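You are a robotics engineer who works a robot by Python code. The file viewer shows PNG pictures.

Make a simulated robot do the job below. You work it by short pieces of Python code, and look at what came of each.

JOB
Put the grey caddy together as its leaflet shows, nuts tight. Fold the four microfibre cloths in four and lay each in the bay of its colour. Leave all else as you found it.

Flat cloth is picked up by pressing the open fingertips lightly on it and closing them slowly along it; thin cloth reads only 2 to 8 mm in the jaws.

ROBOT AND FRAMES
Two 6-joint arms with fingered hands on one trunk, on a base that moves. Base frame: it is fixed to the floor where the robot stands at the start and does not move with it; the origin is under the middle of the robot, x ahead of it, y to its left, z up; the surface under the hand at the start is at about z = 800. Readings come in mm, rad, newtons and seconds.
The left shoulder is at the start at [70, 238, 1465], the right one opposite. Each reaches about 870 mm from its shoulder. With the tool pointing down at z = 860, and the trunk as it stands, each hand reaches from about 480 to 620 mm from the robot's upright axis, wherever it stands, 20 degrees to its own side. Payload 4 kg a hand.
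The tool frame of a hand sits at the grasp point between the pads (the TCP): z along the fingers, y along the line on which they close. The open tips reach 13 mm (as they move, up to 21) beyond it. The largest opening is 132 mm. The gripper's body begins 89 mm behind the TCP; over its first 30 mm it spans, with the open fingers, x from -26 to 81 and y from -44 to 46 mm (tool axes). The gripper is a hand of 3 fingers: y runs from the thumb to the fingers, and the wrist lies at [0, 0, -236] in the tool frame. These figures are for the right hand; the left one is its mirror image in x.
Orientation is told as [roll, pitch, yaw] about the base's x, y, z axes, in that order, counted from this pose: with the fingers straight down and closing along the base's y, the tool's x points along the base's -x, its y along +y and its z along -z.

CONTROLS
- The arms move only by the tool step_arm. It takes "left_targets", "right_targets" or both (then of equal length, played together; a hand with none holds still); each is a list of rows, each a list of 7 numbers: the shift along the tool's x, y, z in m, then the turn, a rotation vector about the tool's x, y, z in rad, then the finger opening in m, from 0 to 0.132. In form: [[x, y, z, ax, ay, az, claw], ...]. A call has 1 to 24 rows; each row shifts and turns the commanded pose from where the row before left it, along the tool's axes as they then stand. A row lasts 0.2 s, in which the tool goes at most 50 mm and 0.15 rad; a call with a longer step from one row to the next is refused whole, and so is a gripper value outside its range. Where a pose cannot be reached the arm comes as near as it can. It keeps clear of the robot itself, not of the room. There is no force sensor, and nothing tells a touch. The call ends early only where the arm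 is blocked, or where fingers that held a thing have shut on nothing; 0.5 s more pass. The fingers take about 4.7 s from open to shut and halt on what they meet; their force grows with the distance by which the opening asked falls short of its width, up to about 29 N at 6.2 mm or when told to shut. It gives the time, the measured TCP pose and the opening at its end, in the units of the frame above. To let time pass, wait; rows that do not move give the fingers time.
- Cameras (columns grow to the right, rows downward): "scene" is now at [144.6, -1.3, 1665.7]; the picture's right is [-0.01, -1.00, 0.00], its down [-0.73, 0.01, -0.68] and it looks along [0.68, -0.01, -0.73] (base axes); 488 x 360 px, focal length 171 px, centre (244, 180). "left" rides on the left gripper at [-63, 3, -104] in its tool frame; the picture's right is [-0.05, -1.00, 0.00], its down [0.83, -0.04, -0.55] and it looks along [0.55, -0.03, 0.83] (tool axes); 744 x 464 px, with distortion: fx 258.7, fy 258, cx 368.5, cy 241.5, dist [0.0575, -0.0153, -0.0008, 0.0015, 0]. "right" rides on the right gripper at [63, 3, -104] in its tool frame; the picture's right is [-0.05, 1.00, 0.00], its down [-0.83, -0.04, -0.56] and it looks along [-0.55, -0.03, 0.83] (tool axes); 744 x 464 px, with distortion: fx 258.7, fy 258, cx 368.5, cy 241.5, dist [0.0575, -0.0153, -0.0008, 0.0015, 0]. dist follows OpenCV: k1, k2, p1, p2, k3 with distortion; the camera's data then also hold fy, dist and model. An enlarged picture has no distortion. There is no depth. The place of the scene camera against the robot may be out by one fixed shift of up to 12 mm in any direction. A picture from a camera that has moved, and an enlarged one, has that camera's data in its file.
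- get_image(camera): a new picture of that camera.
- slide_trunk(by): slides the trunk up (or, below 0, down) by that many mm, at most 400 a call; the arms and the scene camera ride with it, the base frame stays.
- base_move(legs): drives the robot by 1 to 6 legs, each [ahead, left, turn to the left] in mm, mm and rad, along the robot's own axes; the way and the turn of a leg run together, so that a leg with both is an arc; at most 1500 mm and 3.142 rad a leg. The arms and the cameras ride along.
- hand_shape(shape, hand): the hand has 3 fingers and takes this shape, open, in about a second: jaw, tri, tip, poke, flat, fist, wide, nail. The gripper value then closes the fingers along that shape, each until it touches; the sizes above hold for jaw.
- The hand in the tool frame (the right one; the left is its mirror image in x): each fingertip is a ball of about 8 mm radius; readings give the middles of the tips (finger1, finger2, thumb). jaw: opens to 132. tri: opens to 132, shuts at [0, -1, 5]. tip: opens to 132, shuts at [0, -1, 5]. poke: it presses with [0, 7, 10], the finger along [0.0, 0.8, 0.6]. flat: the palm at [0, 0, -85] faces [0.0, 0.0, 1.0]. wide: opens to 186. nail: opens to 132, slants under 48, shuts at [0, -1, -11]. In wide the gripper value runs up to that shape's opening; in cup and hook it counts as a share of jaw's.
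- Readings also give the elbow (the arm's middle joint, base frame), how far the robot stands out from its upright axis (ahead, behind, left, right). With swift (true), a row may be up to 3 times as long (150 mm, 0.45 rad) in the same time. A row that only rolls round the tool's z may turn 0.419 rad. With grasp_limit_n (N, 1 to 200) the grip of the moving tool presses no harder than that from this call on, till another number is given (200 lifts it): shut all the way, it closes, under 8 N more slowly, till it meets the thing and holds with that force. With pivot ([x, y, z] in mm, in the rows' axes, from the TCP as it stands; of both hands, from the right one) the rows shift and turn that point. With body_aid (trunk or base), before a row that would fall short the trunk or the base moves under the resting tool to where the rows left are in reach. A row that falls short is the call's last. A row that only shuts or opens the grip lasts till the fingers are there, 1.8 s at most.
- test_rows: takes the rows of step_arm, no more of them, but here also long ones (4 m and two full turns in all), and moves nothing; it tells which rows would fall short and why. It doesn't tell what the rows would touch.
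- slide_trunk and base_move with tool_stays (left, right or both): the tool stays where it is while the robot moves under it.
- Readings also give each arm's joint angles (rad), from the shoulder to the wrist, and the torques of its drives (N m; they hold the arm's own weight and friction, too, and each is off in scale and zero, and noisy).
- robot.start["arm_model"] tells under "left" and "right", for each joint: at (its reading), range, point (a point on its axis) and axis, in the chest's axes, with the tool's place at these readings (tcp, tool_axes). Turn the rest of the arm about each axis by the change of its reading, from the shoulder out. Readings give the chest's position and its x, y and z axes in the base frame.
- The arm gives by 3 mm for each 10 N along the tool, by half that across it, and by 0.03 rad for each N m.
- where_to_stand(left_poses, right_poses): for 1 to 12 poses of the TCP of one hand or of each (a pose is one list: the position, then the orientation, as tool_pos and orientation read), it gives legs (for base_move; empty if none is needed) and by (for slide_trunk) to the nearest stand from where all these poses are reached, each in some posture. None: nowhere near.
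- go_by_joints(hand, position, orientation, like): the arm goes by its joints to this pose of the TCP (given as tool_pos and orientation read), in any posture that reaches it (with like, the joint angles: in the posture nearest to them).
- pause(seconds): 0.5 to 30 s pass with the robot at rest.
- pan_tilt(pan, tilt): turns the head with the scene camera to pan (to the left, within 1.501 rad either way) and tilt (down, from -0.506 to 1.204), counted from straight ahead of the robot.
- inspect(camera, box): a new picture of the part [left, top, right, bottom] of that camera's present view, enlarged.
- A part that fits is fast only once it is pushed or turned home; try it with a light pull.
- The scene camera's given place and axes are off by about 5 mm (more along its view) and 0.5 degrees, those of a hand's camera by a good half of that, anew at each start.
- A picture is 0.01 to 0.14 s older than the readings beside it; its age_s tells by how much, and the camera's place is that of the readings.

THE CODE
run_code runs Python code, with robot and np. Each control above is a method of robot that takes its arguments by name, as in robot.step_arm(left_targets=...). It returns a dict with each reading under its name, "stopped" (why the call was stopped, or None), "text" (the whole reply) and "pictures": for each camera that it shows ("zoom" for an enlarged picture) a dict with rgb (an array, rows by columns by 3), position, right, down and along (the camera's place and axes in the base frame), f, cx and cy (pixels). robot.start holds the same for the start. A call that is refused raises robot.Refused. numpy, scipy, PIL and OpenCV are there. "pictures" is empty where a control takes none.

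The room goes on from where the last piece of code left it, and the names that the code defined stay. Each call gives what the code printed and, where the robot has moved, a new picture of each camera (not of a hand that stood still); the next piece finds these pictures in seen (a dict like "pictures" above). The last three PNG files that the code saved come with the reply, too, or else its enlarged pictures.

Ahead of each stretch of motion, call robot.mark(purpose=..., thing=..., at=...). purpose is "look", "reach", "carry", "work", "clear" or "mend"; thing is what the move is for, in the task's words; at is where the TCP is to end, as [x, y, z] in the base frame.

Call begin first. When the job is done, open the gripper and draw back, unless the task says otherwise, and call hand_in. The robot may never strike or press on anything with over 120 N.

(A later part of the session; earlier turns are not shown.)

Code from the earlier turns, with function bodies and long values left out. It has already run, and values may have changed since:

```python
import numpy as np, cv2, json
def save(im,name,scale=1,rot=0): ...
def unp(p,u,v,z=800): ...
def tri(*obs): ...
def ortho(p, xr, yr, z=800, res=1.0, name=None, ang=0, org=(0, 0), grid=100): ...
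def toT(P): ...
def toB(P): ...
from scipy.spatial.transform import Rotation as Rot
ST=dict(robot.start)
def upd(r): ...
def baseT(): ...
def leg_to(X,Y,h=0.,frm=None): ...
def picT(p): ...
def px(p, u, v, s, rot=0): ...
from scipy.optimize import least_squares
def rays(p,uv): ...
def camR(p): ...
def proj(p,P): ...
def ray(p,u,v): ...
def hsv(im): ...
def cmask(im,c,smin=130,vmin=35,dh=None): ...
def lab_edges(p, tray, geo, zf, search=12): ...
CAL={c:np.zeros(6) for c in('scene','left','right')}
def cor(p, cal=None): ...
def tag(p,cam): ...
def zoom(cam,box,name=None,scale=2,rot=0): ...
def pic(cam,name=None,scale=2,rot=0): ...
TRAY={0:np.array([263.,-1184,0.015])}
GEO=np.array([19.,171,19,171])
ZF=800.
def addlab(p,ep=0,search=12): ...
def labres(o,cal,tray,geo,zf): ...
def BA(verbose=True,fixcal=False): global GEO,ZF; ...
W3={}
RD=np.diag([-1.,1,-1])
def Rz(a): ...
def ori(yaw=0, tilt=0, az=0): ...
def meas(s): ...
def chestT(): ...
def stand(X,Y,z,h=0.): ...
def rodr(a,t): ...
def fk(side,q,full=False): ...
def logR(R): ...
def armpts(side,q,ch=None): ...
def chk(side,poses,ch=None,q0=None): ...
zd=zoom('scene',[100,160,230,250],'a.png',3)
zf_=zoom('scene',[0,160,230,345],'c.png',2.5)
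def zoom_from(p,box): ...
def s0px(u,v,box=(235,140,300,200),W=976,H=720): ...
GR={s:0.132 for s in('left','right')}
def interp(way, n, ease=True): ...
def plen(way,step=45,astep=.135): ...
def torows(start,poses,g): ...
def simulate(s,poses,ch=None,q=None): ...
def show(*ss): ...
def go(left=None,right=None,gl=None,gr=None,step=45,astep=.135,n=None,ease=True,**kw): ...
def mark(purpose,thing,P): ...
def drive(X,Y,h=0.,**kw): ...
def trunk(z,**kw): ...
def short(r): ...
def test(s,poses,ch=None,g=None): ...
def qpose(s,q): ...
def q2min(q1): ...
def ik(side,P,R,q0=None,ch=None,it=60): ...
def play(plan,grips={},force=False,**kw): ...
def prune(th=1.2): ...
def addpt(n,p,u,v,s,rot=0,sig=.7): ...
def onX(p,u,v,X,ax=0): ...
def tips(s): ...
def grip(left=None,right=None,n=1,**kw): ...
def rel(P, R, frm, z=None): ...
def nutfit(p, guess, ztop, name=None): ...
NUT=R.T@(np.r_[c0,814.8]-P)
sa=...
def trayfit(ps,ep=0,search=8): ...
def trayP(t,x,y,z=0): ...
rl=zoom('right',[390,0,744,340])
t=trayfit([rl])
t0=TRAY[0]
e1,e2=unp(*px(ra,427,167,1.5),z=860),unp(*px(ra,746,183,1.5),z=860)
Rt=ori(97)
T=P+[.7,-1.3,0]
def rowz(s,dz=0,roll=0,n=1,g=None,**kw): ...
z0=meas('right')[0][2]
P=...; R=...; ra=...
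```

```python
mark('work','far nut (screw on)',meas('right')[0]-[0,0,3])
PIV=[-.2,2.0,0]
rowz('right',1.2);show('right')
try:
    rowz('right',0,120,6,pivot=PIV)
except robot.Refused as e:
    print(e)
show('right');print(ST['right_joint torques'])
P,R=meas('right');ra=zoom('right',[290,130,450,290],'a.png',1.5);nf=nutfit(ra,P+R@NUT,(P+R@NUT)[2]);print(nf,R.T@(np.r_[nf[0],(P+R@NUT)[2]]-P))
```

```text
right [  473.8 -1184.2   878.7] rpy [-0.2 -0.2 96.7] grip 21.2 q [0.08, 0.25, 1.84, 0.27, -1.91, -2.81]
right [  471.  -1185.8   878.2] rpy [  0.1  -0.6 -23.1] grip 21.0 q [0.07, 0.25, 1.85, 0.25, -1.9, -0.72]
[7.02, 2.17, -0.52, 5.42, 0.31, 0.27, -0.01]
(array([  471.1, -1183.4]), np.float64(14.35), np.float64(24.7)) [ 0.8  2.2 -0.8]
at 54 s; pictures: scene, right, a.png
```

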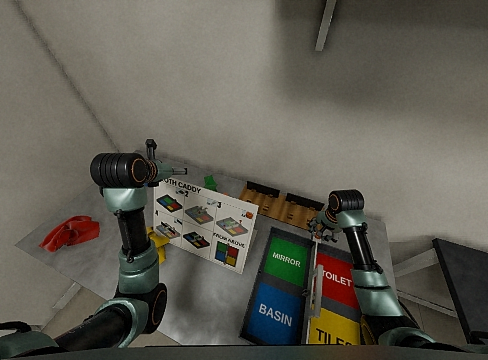

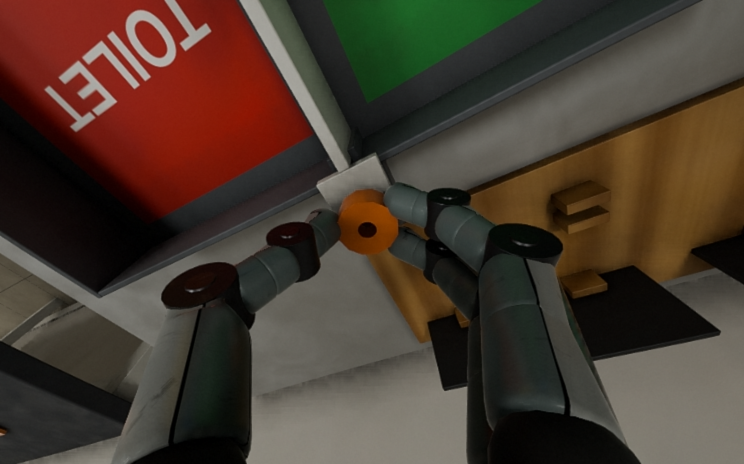

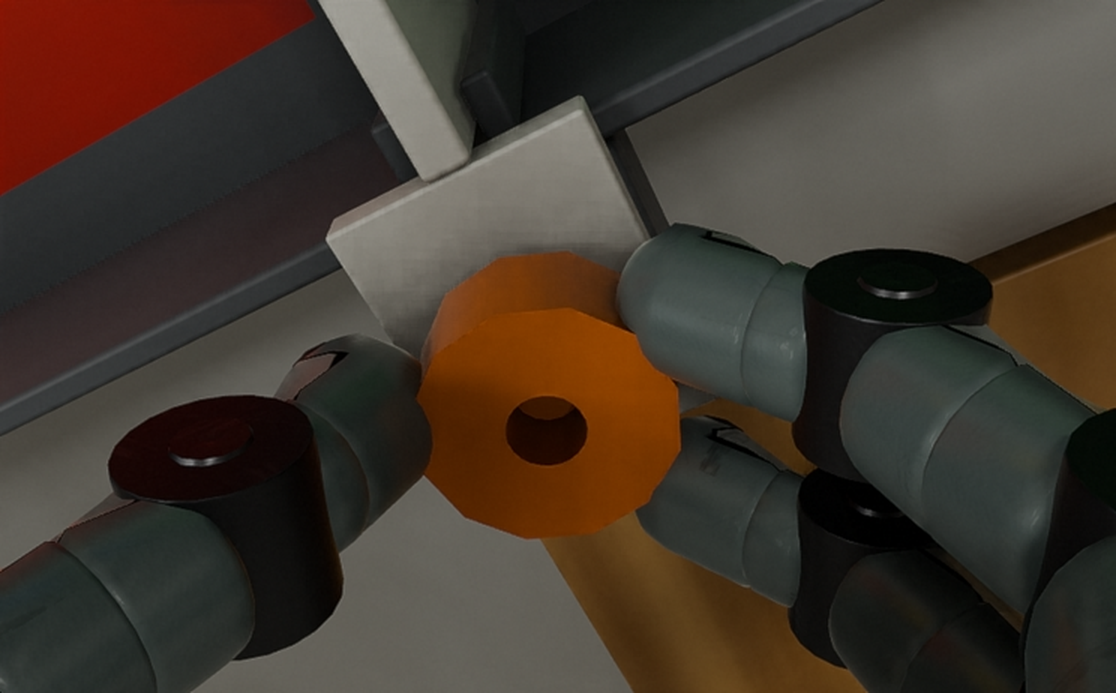

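```python
def turn(s,deg,dz=0,piv=(0,2,0),rate=23,**kw):
    n=int(np.ceil(abs(deg)/rate))
    try: return rowz(s,dz,deg,n,pivot=list(piv),**kw)
    except robot.Refused as e:
        print('refused',e);raise
try:
    r=robot.test_rows(right_targets=[[0,0,.0002,0,0,.4,0]]*8,pivot=PIV);print(r['text'][:300])
except Exception as e: print(e)
rowz('right',1.0)
turn('right',205,0,PIV)
show('right');print(ST['right_joint torques'],ST['text'].split('right_elbow')[1][:200])
P,R=meas('right');ra=zoom('right',[290,130,450,290],'a.png',1.5);nf=nutfit(ra,P+R@NUT,(P+R@NUT)[2]);print(nf,R.T@(np.r_[nf[0],(P+R@NUT)[2]]-P))
sa=zoom('scene',[295,210,345,260],'b.png',2)
```

```text
every row is in reach
right fingertips at the last pose, as now bent (base frame): [[1191.0, -514.0, 872.0], [1167.0, -517.0, 872.0], [1176.0, -479.0, 873.0]]
right [  473.4 -1183.1   877.5] rpy [ -0.1   0.3 131.9] grip 21.0 q [0.08, 0.24, 1.84, 0.25, -1.91, 2.85]
[7.47, 1.88, -0.52, 5.78, 0.1, 0.68, 0.1] : [1000.0, -753.0, 1037.0]
right joints allow a turn about the tool's z of: [0.0, -5.76]
trunk travel left (down, up): [-791.0, 149.0]
robot x, y, heading: [675.7, -663.5, 0.925]
stands out: [570.0, 2
(array([  471.8, -1184.1]), np.float64(14.39), np.float64(0.6)) [-0.3  1.8 -0.8]
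at 57 s; pictures: scene, right, a.png, b.png
```

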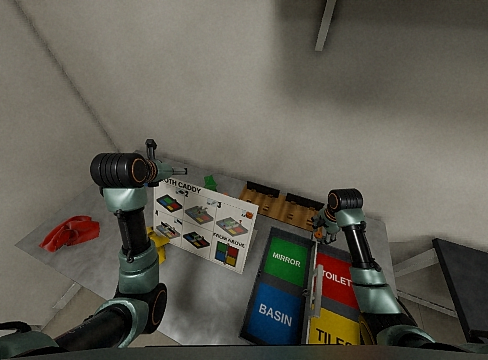

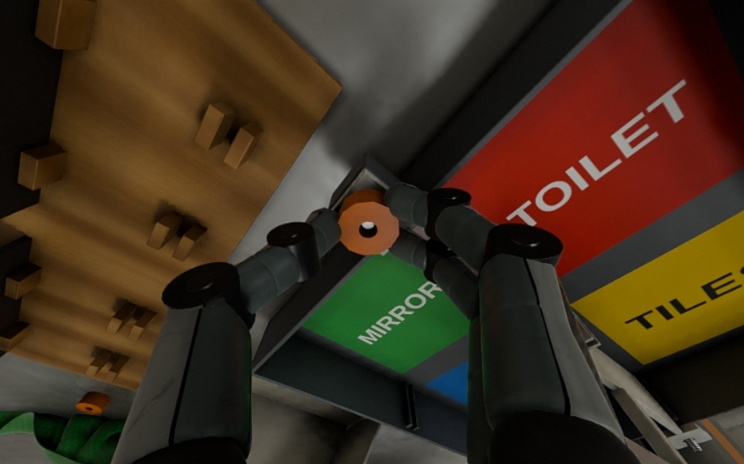

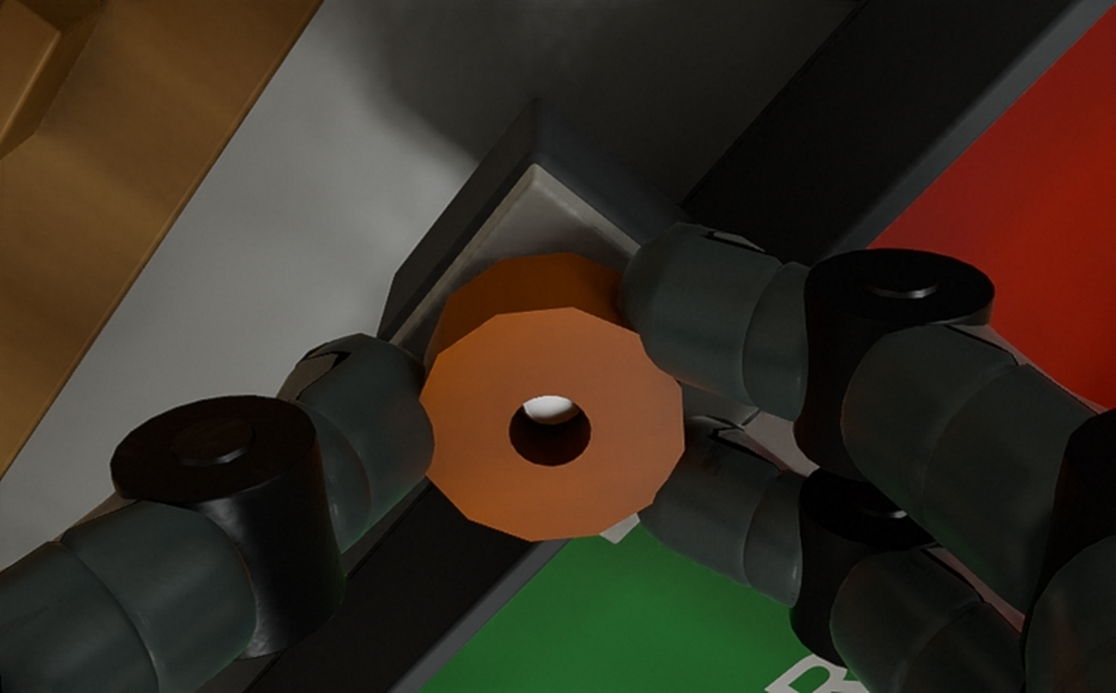

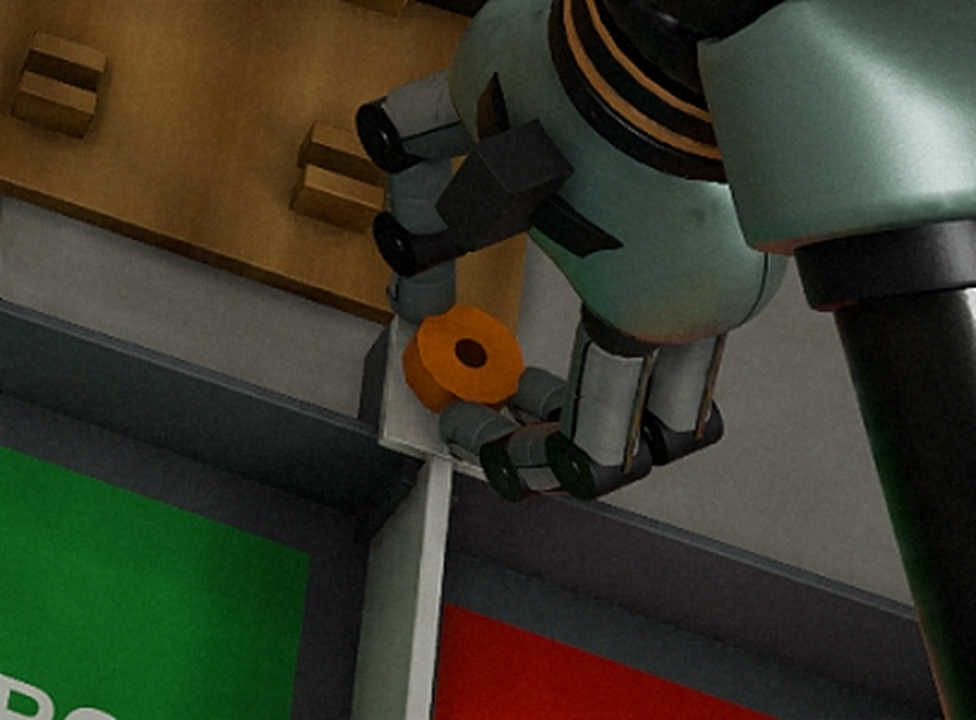

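```python
grip(right=38)
turn('right',-328,0,PIV)
show('right')
P,R=meas('right');ra=zoom('right',[290,130,450,290],'a.png',1.5);nf=nutfit(ra,P+R@NUT,(P+R@NUT)[2]);print(nf,R.T@(np.r_[nf[0],(P+R@NUT)[2]]-P))
sa=zoom('scene',[295,210,345,260],'b.png',2)
```

```text
right [  474.  -1184.    877.3] rpy [ -0.4  -0.2 100.3] grip 37.6 q [0.08, 0.25, 1.84, 0.26, -1.9, -2.87]
(array([  471.7, -1184.7]), np.float64(14.43), np.float64(0.9)) [ 0.3  2.4 -0.8]
at 62 s; pictures: scene, right, a.png, b.png
```

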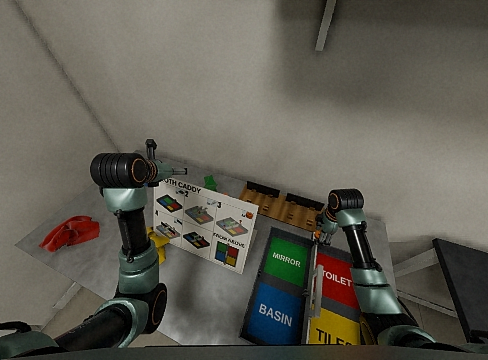

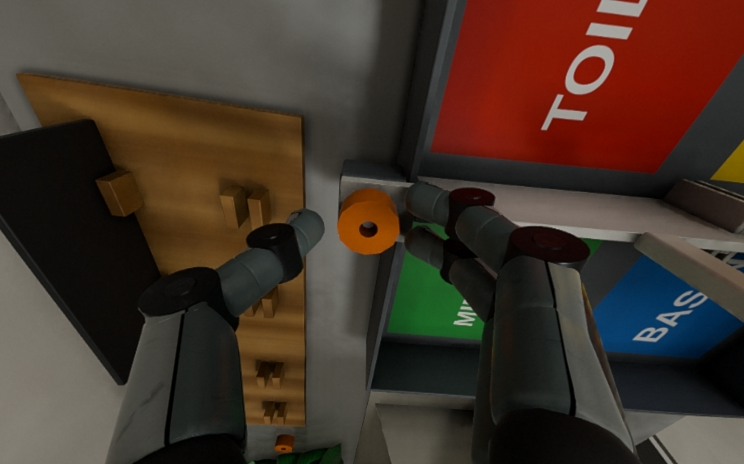

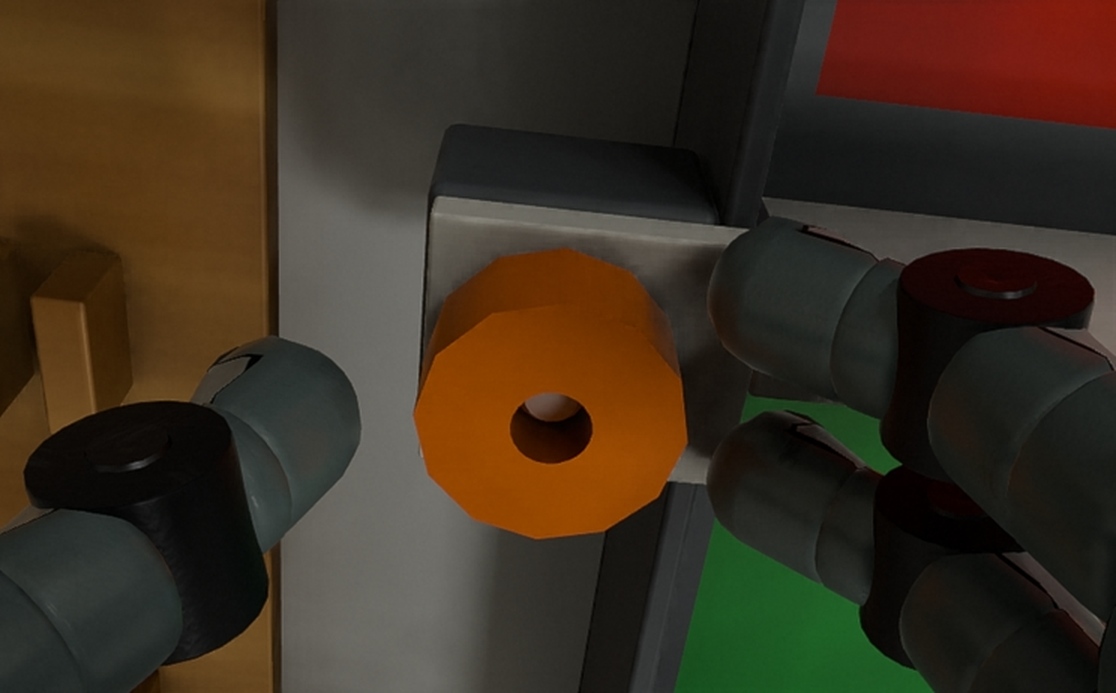

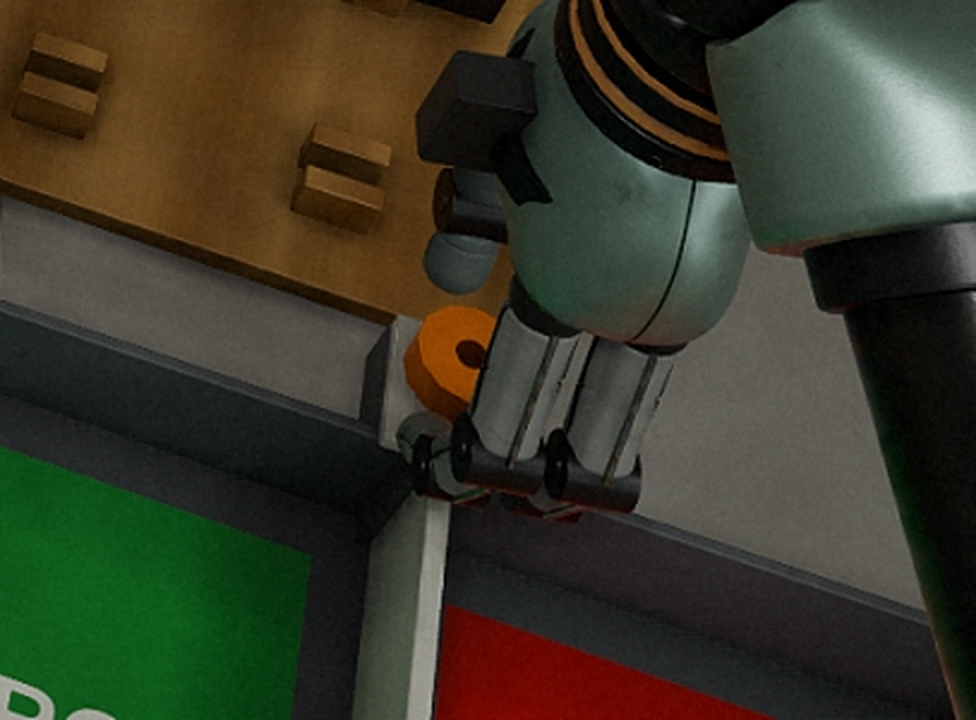

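```python
def nutlook(name=None,dz=0):
    P,R=meas('right');ra=zoom('right',[290,130,450,290],name,1.5);C=P+R@NUT;nf=nutfit(ra,C,C[2]+dz)
    yaw=Rot.from_matrix(R@RD).as_euler('xyz',degrees=True)[2]
    print('  z %.1f yaw %.1f grip %.1f tq7 %.2f'%(P[2],yaw,ST['right_grip_width'],ST['right_joint torques'][6]),'nut',nf[0],nf[1],'angle',nf[2],'rel',round((nf[2]-yaw)%30,1));return ra
rowz('right',2.0,g=32)
grip(right=0,grasp_limit_n=10);nutlook(dz=1)
for k in range(3):
    turn('right',109,0.0,PIV);nutlook('a.png',dz=1)
    if abs(ST['right_joint torques'][6])>.2: break
```

```text
z 875.4 yaw 100.0 grip 21.0 tq7 0.01 nut [  471.4 -1183.8] 14.53 angle 29.8 rel 19.8
  z 875.0 yaw -8.9 grip 21.0 tq7 0.05 nut [  471.8 -1183.8] 14.58 angle 14.1 rel 23.0
  z 875.3 yaw -118.1 grip 19.9 tq7 0.13 nut [  471.8 -1183.7] 14.43 angle 25.3 rel 23.4
  z 875.1 yaw 132.9 grip 20.4 tq7 0.05 nut [  471.7 -1184.5] 14.48 angle 10.4 rel 27.5
at 68 s; pictures: scene, right, a.png
```

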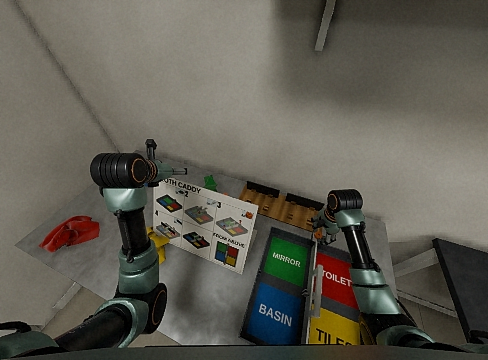

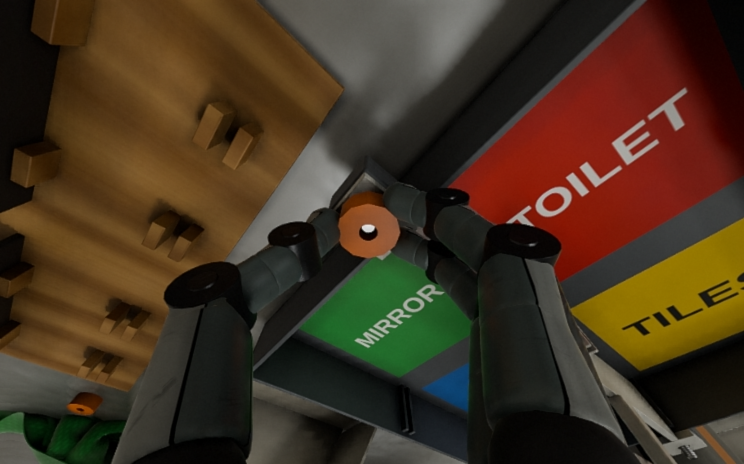

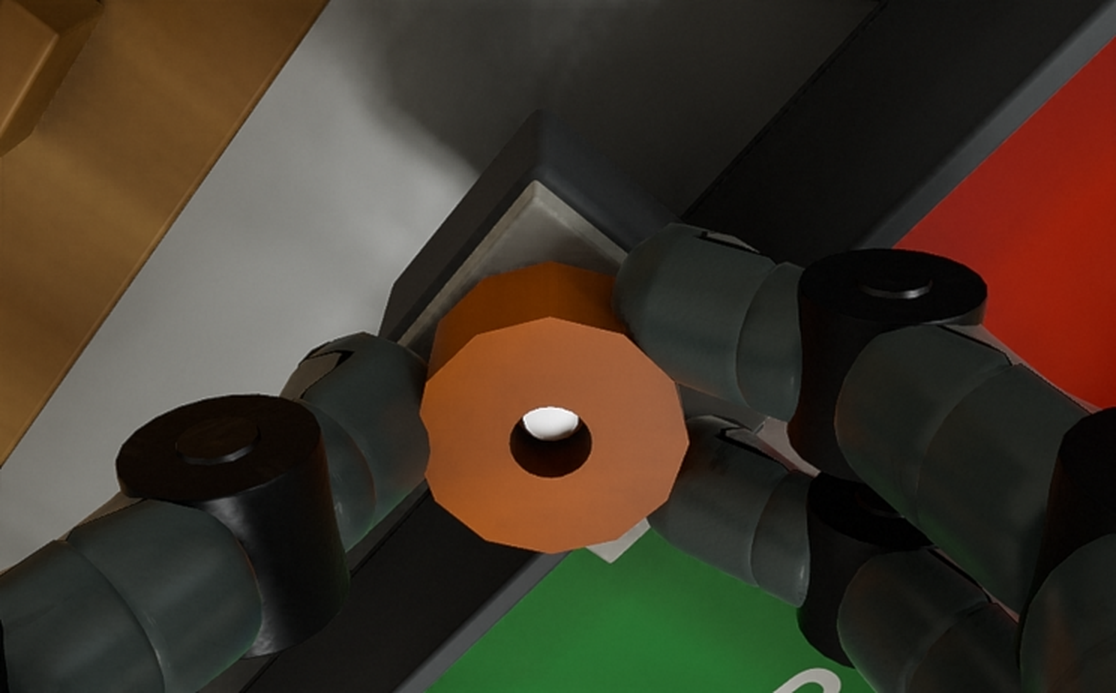

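```python
def rewind(deg=327,dz=0,F=10,op=35):
    grip(right=op);turn('right',-deg,dz,PIV);grip(right=0,grasp_limit_n=F)
rewind();nutlook(dz=0.5)
turn('right',218,0,PIV);nutlook(dz=0)
if abs(ST['right_joint torques'][6])<.2:
    turn('right',109,0,PIV);nutlook('a.png',dz=-.5)
```

```text
z 875.2 yaw 99.9 grip 22.3 tq7 -0.05 nut [  471.3 -1184.1] 14.49 angle 10.4 rel 0.5
  z 875.1 yaw -118.1 grip 21.8 tq7 0.10 nut [  471.8 -1183.8] 14.45 angle 4.7 rel 2.8
  z 874.7 yaw 133.0 grip 21.8 tq7 -0.01 nut [  471.4 -1183.8] 14.55 angle 15.9 rel 2.9
at 78 s; pictures: scene, a.png
```

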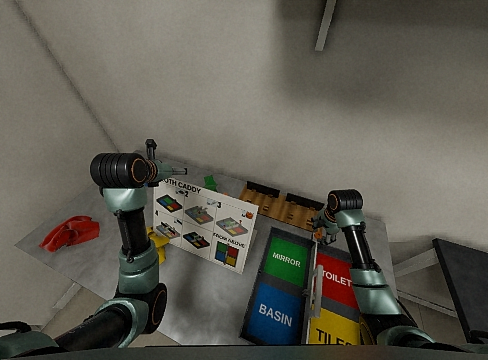

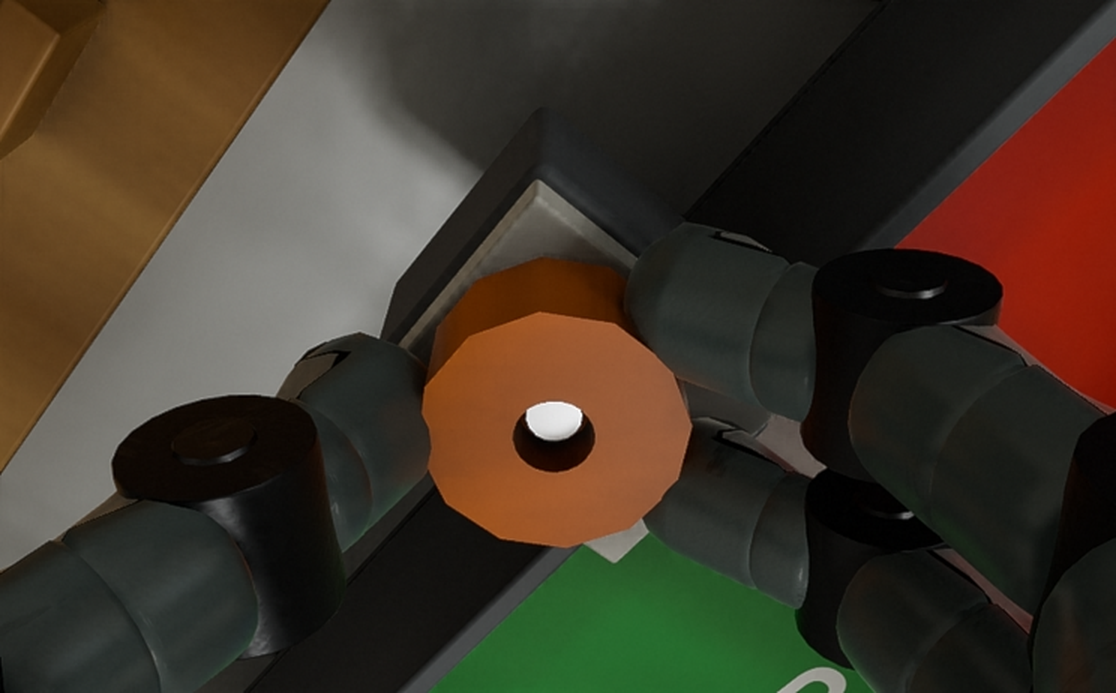

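```python
def nutlook(name=None,dz=0):
    global NREL,NANG
    P,R=meas('right');ra=zoom('right',[290,130,450,290],name,1.5);C=P+R@NUT;nf=nutfit(ra,C,C[2]+dz)
    yaw=Rot.from_matrix(R@RD).as_euler('xyz',degrees=True)[2];NREL=(nf[2]-yaw)%30;NANG=nf[2]
    print('  z %.1f yaw %.1f grip %.1f tq7 %.2f'%(P[2],yaw,ST['right_grip_width'],ST['right_joint torques'][6]),'nut',nf[0],nf[1],'angle',nf[2],'rel',round(NREL,1));return ra
rewind(deg=302,F=12);nutlook(dz=-.5)
for d in(110,47,47,47,47):
    r0=NREL;turn('right',d,0,PIV,rate=16 if d<100 else 23);nutlook('a.png',dz=-1)
    if abs(ST['right_joint torques'][6])>.18 or abs((NREL-r0+15)%30-15)>5: break
```

```text
z 875.3 yaw 74.9 grip 20.6 tq7 -0.02 nut [  471.3 -1184.1] 14.45 angle 15.2 rel 0.3
  z 875.3 yaw -34.9 grip 20.2 tq7 0.07 nut [  471.4 -1183.7] 14.45 angle 29.0 rel 3.9
  z 875.3 yaw -81.8 grip 19.5 tq7 0.34 nut [  471.5 -1183.9] 14.42 angle 21.1 rel 12.9
at 88 s; pictures: scene, right, a.png
```

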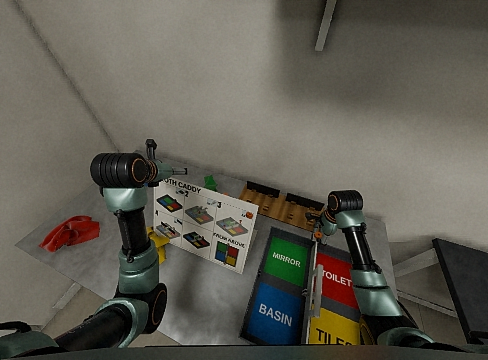

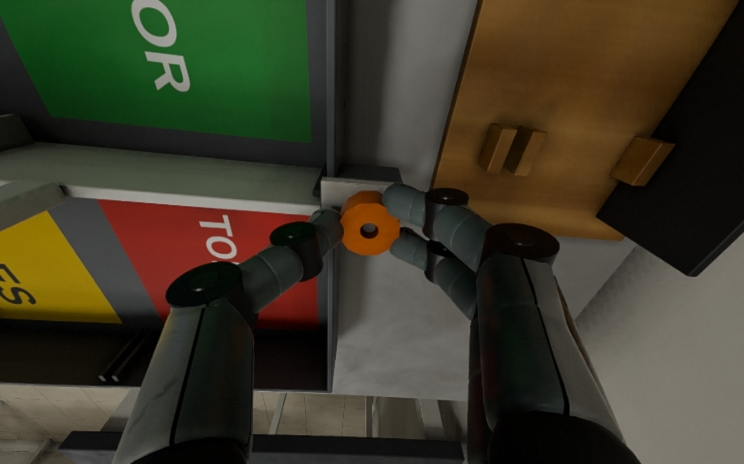

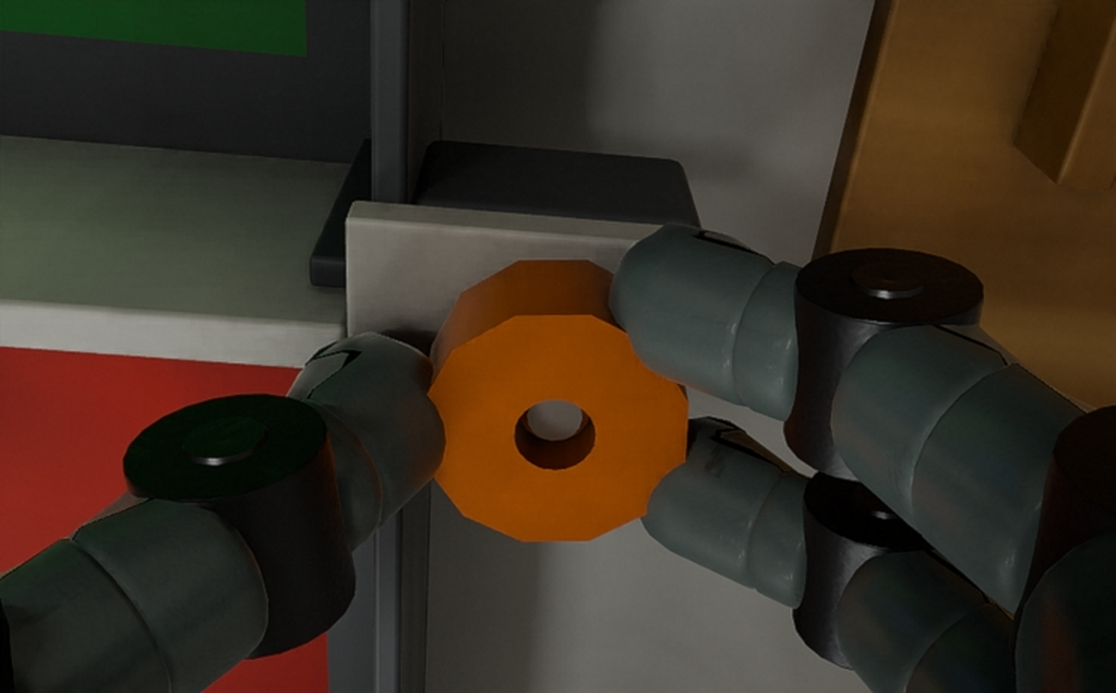

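```python
t=trayfit([zoom('right',[0,0,372,400])])
grip(right=0,grasp_limit_n=20);nutlook(dz=-1)
turn('right',20,0,PIV,rate=7);nutlook('a.png',dz=-1);print(ST['right_joint torques'],ST['right_fingertips'])
t=trayfit([zoom('right',[0,0,372,400])])
```

```text
trayfit [265.9066, -1185.2462, 0.0089] n 48 med 0.36
  z 875.1 yaw -81.7 grip 19.3 tq7 0.23 nut [  471.6 -1183.8] 14.46 angle 21.7 rel 13.4
  z 875.2 yaw -101.3 grip 19.1 tq7 0.43 nut [  471.7 -1183.7] 14.45 angle 6.6 rel 17.9
[7.05, 3.28, -0.35, 5.18, -1.19, 0.23, 0.43] [[11.8, 15.5, 5.0], [-12.7, 18.8, 5.4], [0.5, -17.8, 3.3]]
trayfit [265.2938, -1185.4619, 0.0087] n 56 med 0.18
at 89 s; pictures: scene, right, a.png
```

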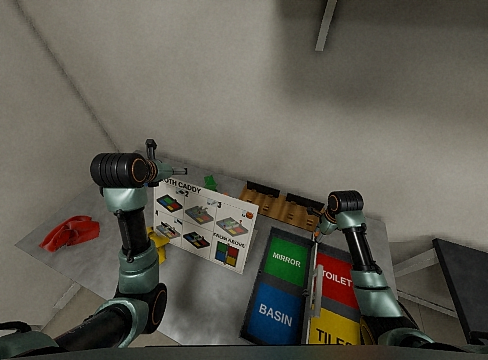

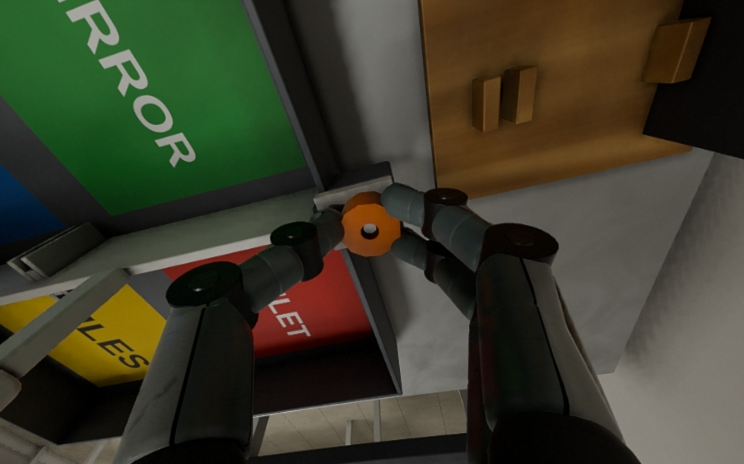

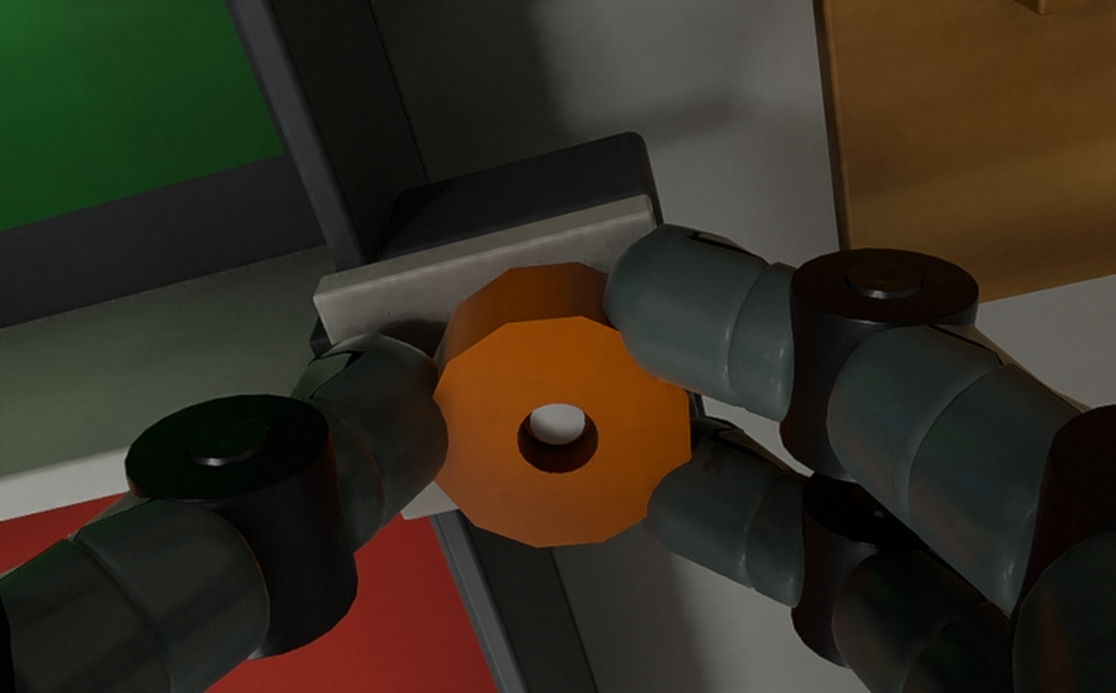

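```python
for k in range(3):
    a0=NANG
    turn('right',20,0,PIV,rate=7,grasp_limit_n=27);nutlook('a.png',dz=-1);adv=(a0-NANG+5)%30-5;print('nut advanced',round(adv,1),ST['right_fingertips'])
    if adv<7 or ST['right_grip_width']<16: break
t=trayfit([zoom('right',[0,0,372,400])])
```

```text
z 874.8 yaw -121.7 grip 19.5 tq7 0.13 nut [  472.  -1185.7] 14.5 angle 25.3 rel 27.0
nut advanced 11.3 [[12.3, 13.4, 4.0], [-11.6, 20.0, 5.3], [0.5, -15.8, 2.8]]
  z 874.9 yaw -141.3 grip 18.9 tq7 0.41 nut [  472.2 -1186.3] 15.41 angle 2.4 rel 23.7
nut advanced 22.9 [[12.4, 8.8, 2.0], [-11.7, 22.9, 5.0], [-0.4, -13.5, 3.0]]
  z 875.9 yaw -161.8 grip 14.9 tq7 0.36 nut [  473.6 -1181.9] 13.58 angle 19.8 rel 1.6
nut advanced 12.6 [[11.8, -2.1, -2.0], [-10.8, 24.5, 6.5], [-0.3, -9.8, 1.7]]
trayfit [258.3756, -1188.8782, -0.0095] n 52 med 0.12
at 93 s; pictures: scene, right, a.png
```

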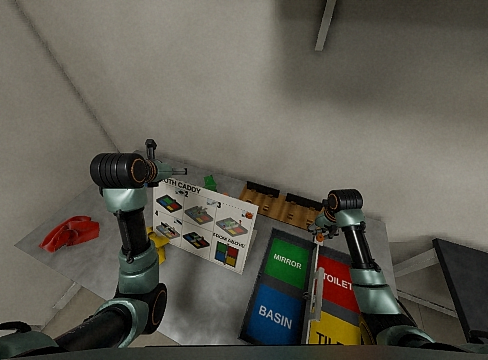

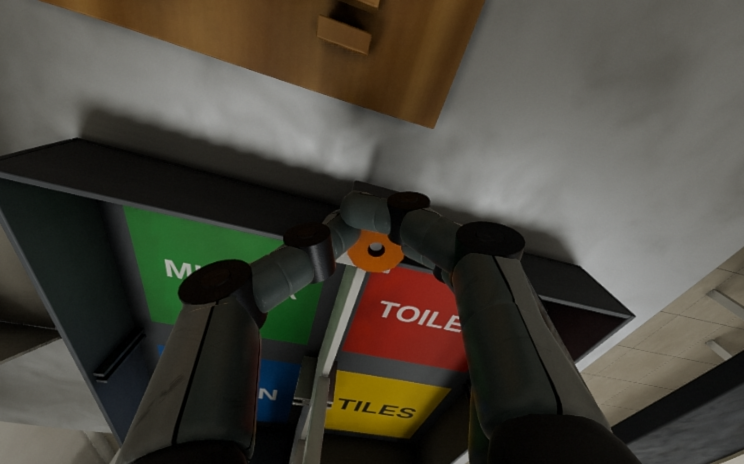

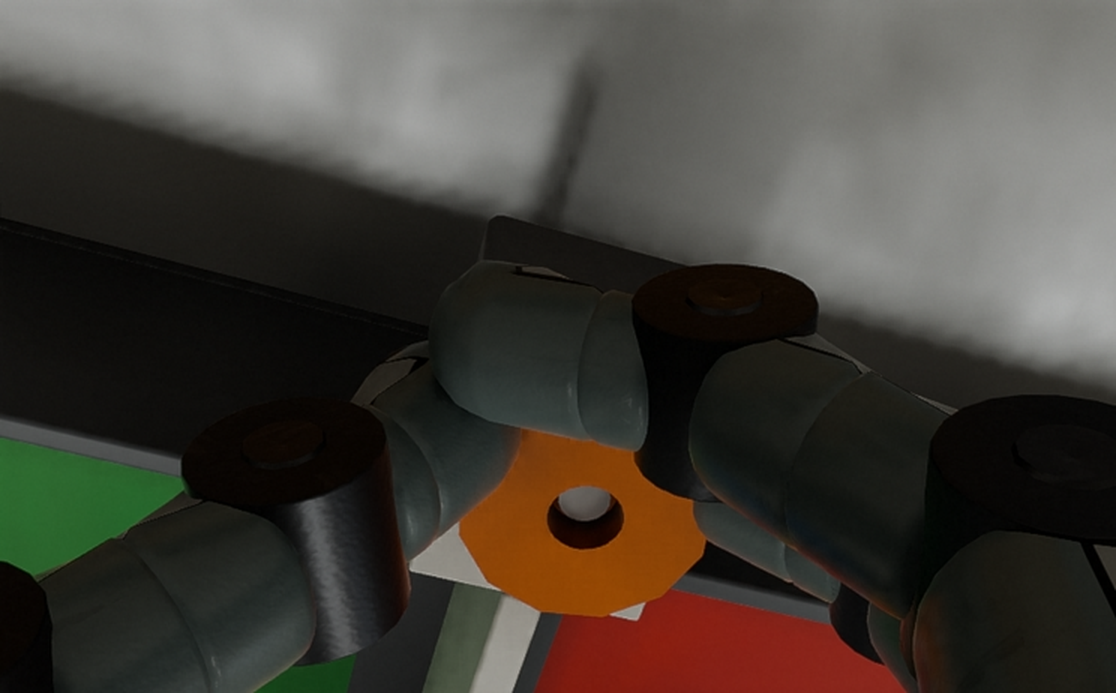

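```python
mark('mend','far nut (regrip)',meas('right')[0])
grip(right=42);show('right')
TRAY[1]=t.copy();rl=zoom('right',[0,150,744,464]);sl=zoom('scene',[235,215,385,345]);t=trayfit([rl,sl],1);TRAY[1]=t
SF=trayP(t,206.6,0);print('stud',SF)
ra=zoom('right',[290,150,450,310],'a.png',1.5);print(nutfit(ra,SF,874.3,'b.png'))
```

```text
right [  471.3 -1182.3   874.8] rpy [   0.1    0.2 -162. ] grip 42.4 q [0.07, 0.23, 1.84, 0.25, -1.9, 1.7]
trayfit [258.6377, -1188.0925, -0.0123] n 181 med 0.17
stud [  465.2 -1190.6     0. ]
(array([  464.6, -1191.7]), np.float64(14.56), np.float64(23.9))
at 94 s; pictures: scene, right, a.png, b.png
```

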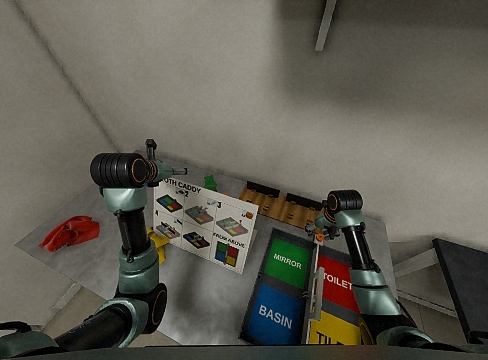

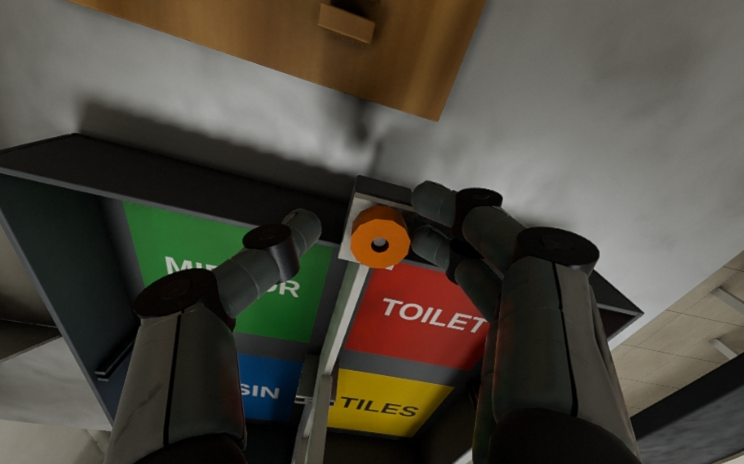

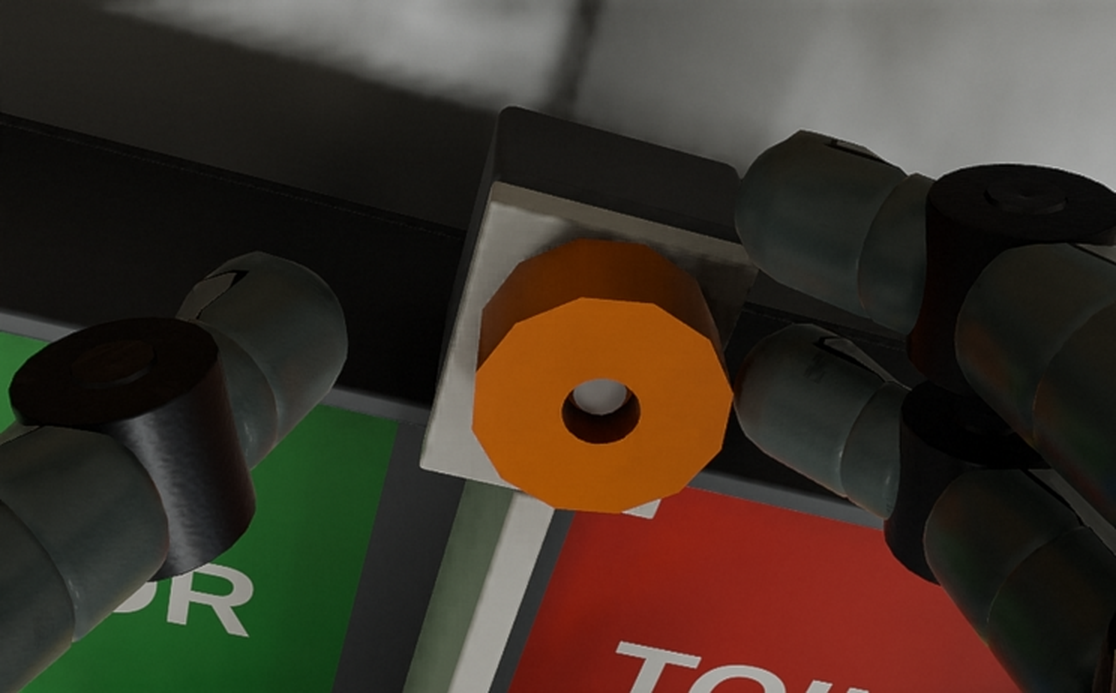

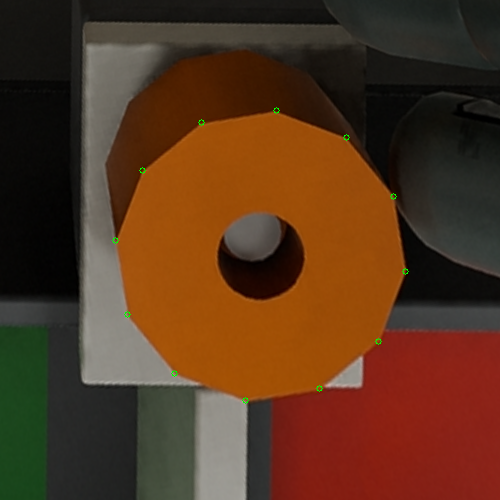

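```python
c=np.array([464.8,-1191.4]);yaw=-171.1+30+3
Rt=ori(yaw);T=np.r_[c,874.6]-Rt@[0,2,0]
mark('work','far nut (tighten)',T)
go(right=[(T,Rt)],gr=36,step=5)
grip(right=0,grasp_limit_n=18);nutlook(dz=-1)
turn('right',16,0,PIV,rate=6);nutlook('a.png',dz=-1);print(ST['right_fingertips'])
t=trayfit([zoom('right',[0,150,744,464])],1)
```

```text
z 874.8 yaw -138.3 grip 22.1 tq7 0.01 nut [  465.  -1191.7] 14.47 angle 24.5 rel 12.8
  z 874.8 yaw -153.9 grip 20.4 tq7 0.34 nut [  464.8 -1191.7] 14.47 angle 23.4 rel 27.3
[[12.3, 16.2, 5.2], [-11.7, 18.1, 5.4], [0.6, -16.9, 3.3]]
trayfit [258.4224, -1188.1559, -0.0135] n 87 med 0.2
at 98 s; pictures: scene, right, a.png
```

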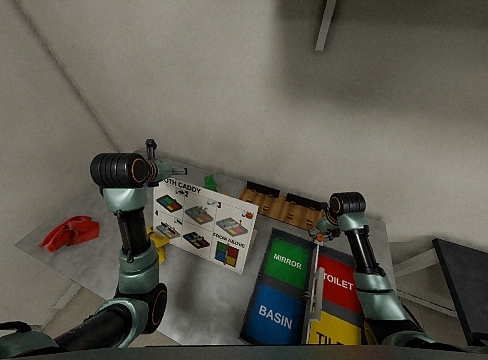

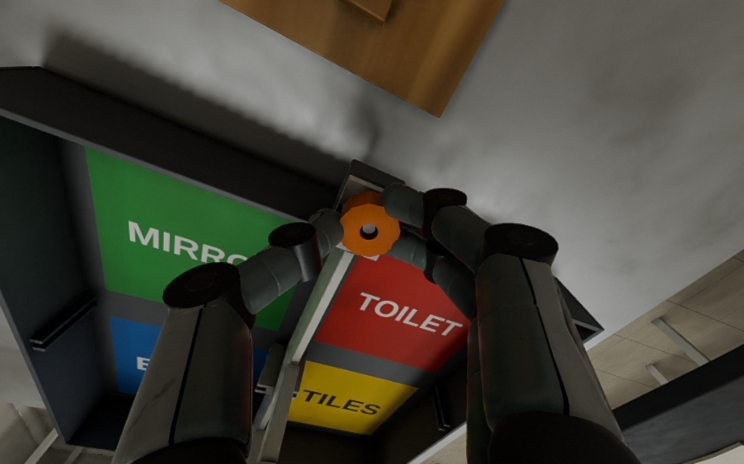

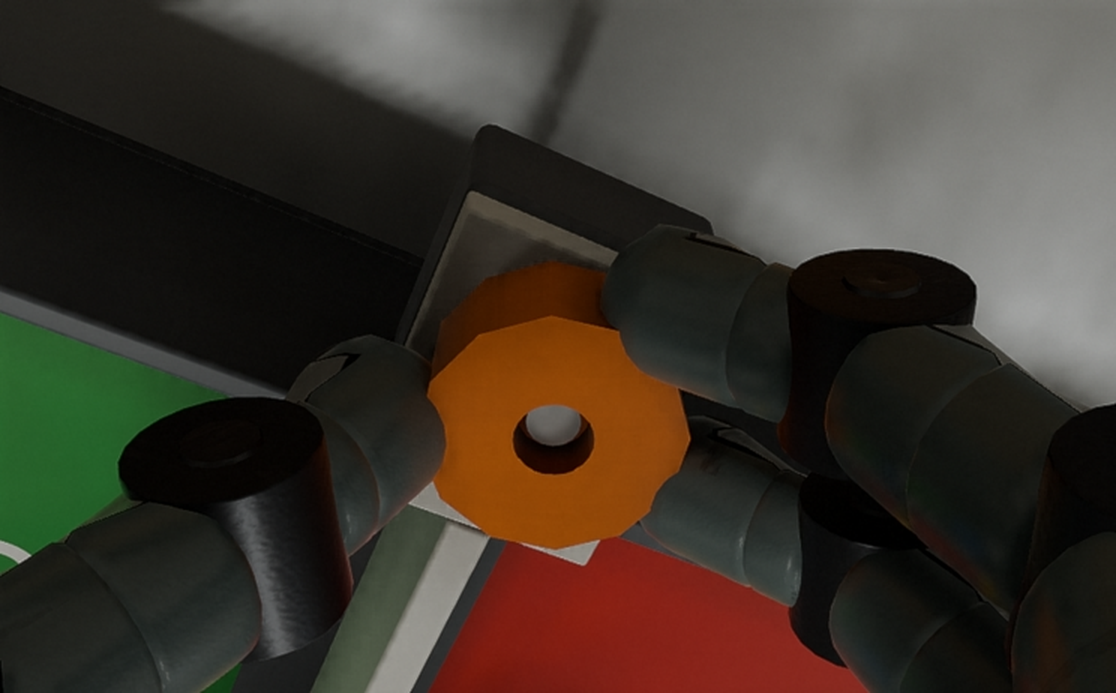

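```python
def spheres(s,q,ch=None,op=50):
    c,Rc=ch or chestT();p,R,pts,ax=fk(s,q,True);S=[]
    for t in np.linspace(.2,1,6): S.append((pts[1]+(pts[3]-pts[1])*t,48 if t<1 else 58,'upper'))
    u=(pts[5]-pts[4]);L=np.linalg.norm(u);u/=L
    for d in np.arange(0,300,15): S.append((pts[5]-u*d,45 if d<75 else 30 if d<190 else 44,'fore%d'%d))
    for z,r in((-190,38),(-150,40),(-115,34)): S.append((p+R@[0,0,z],r,'wrist'))
    sx=1 if s=='right' else -1
    S.append((p+R@[sx*68,3,-112],22,'cam'))
    for sg in(1,-1):
        for x in((-12,12) if sg>0 else(0,)):
            for y,z,r in((36,-95,14),(52+op*.16,-48,14),(25+op*.36,-15,12),(8+op/2,5,8)): S.append((p+R@[x,sg*y,z],r,'finger'))
    return [(c+Rc@a,r,n) for a,r,n in S]
def d_leaf(P):
    A=np.array([243,800.]);B=np.array([390,1071.]);x=P[[0,2]];t=np.clip((x-A)@(B-A)/((B-A)@(B-A)),0,1);d=np.linalg.norm(x-A-t*(B-A))
    return np.hypot(d,max(0,P[1]+522,-945-P[1]))
def clear(s,q,ch=None,op=50):
    S=spheres(s,q,ch,op)
    a=min((d_leaf(P)-r,n) for P,r,n in S);b=min((700-P[0]-r,n) for P,r,n in S)
    return 'leaflet %.0f (%s) wall %.0f (%s)'%(*a,*b)
for D,z in(((-45,-545,25),1480),((-50,-560,35),1490),((-55,-600,45),1490),((-55,-600,45),1470)):
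    ch=stand(D[0],D[1],z,np.radians(D[2]));print(D,z);q=None
    for P in[(552,-726,1000),(552,-726,900),(552,-726,813)]:
        q=chk('right',[(P,ori(0))],ch,q if q is not None else [.5,.4,0,1,.3,-1.5,-1.2]);print('   ',clear('right',q,ch))
    print('column',[(ch[0]+ch[1]@np.array(p))[0].round() for p in([-60,-90,0],[-200,-110,0])])
```

```text
(-45, -545, 25) 1480
[ 552 -726 1000] err 0.0 margin 0.28 [0.19, 0.51, 1.53, 0.51, -1.73, -1.15] elbow [ 257. -840. 1213.]
    leaflet 81 (cam) wall 103 (fore0)
[ 552 -726  900] err 0.0 margin 0.55 [0.21, 0.4, 1.22, 0.39, -1.46, -1.27] elbow [ 252. -807. 1199.]
    leaflet 46 (fore195) wall 103 (fore0)
[ 552 -726  813] err 0.1 margin 0.50 [0.35, 0.32, 0.75, 0.33, -1.15, -1.39] elbow [ 279. -767. 1206.]
    leaflet 16 (fore195) wall 103 (fore0)
column [np.float64(-61.0), np.float64(-180.0)]
(-50, -560, 35) 1490
[ 552 -726 1000] err 0.0 margin 0.47 [-0.06, 0.81, 1.61, 0.8, -1.54, -0.93] elbow [ 287. -897. 1267.]
    leaflet 81 (cam) wall 103 (fore0)
[ 552 -726  900] err 0.0 margin 0.65 [0.01, 0.6, 1.3, 0.61, -1.36, -1.12] elbow [ 272. -844. 1226.]
    leaflet 62 (fore195) wall 103 (fore0)
[ 552 -726  813] err 0.0 margin 0.62 [0.17, 0.46, 0.86, 0.51, -1.11, -1.29] elbow [ 288. -787. 1213.]
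    leaflet 21 (fore195) wall 103 (fore0)
column [np.float64(-48.0), np.float64(-151.0)]
(-55, -600, 45) 1490
[ 552 -726 1000] err 0.0 margin 0.53 [-0.37, 1.11, 1.69, 1.07, -1.26, -0.67] elbow [ 347. -941. 1347.]
    leaflet 81 (cam) wall 103 (fore0)
[ 552 -726  900] err 0.0 margin 0.71 [-0.19, 0.76, 1.38, 0.79, -1.25, -0.92] elbow [ 306. -886. 1256.]
    leaflet 84 (fore195) wall 103 (fore0)
[ 552 -726  813] err 0.0 margin 0.73 [-0.0, 0.57, 0.97, 0.66, -1.08, -1.14] elbow [ 303. -822. 1220.]
    leaflet 27 (fore195) wall 103 (fore0)
column [np.float64(-34.0), np.float64(-119.0)]
(-55, -600, 45) 1470
[ 552 -726 1000] err 0.0 margin 0.47 [-0.43, 1.23, 1.74, 1.16, -1.21, -0.62] elbow [ 361. -947. 1360.]
    leaflet 81 (cam) wall 103 (fore0)
[ 552 -726  900] err 0.0 margin 0.68 [-0.22, 0.81, 1.45, 0.83, -1.27, -0.87] elbow [ 311. -899. 1248.]
    leaflet 80 (fore195) wall 103 (fore0)
[ 552 -726  813] err 0.0 margin 0.77 [-0.05, 0.6, 1.09, 0.68, -1.13, -1.08] elbow [ 300. -838. 1206.]
    leaflet 18 (fore195) wall 103 (fore0)
column [np.float64(-34.0), np.float64(-119.0)]
at 98 s; pictures: none, as the robot has not moved
```

```python
zd=cor(zd);print('ring',unp(*px(zd,890,1058,3),z=1205),unp(*px(zd,740,1075,3),z=1170),unp(*px(zd,1040,1075,3),z=1170))
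zf_=cor(zf_);print('ring2',unp(*px(zf_,800,480,2.5),z=1165),unp(*px(zf_,936,480,2.5),z=1165),unp(*px(zf_,870,443,2.5),z=1205))
res=[]
for h in(15,22,30,38):
  for X in range(-130,-30,10):
    for Y in range(-660,-480,30):
        ch=stand(X,Y,1492,np.radians(h));q,e,m=ik('right',(552,-726,812),ori(0),[.3,.4,0,.8,.3,-1.2,-1.3],ch)
        if e<.5 and q[3]>.42 and (ch[0]+ch[1]@np.array([-60,-90,0]))[0]<-50: res.append((round(min(d_leaf(P)-r for P,r,n in spheres('right',q,ch)),1),X,Y,h,round(q[3],2)))
print(sorted(res)[::-1][:12])
```

```text
ring [   2.3 -943.7 1205. ] [  10.8 -895.3 1170. ] [  10.2 -968.3 1170. ]
ring2 [  -3.9 -894.8 1165. ] [  -4.6 -970.4 1165. ] [   2.  -943.5 1205. ]
[(np.float64(42.2), -90, -510, 38, np.float64(0.49)), (np.float64(38.5), -90, -540, 38, np.float64(0.54)), (np.float64(38.1), -50, -510, 22, np.float64(0.44)), (np.float64(38.0), -70, -630, 30, np.float64(0.44)), (np.float64(37.9), -80, -510, 38, np.float64(0.61)), (np.float64(37.5), -90, -660, 38, np.float64(0.46)), (np.float64(37.2), -40, -630, 22, np.float64(0.43)), (np.float64(37.2), -50, -540, 22, np.float64(0.45)), (np.float64(37.1), -70, -510, 30, np.float64(0.51)), (np.float64(35.7), -90, -570, 38, np.float64(0.56)), (np.float64(35.0), -70, -510, 38, np.float64(0.7)), (np.float64(34.6), -90, -630, 38, np.float64(0.53))]
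at 98 s; pictures: none, as the robot has not moved
```

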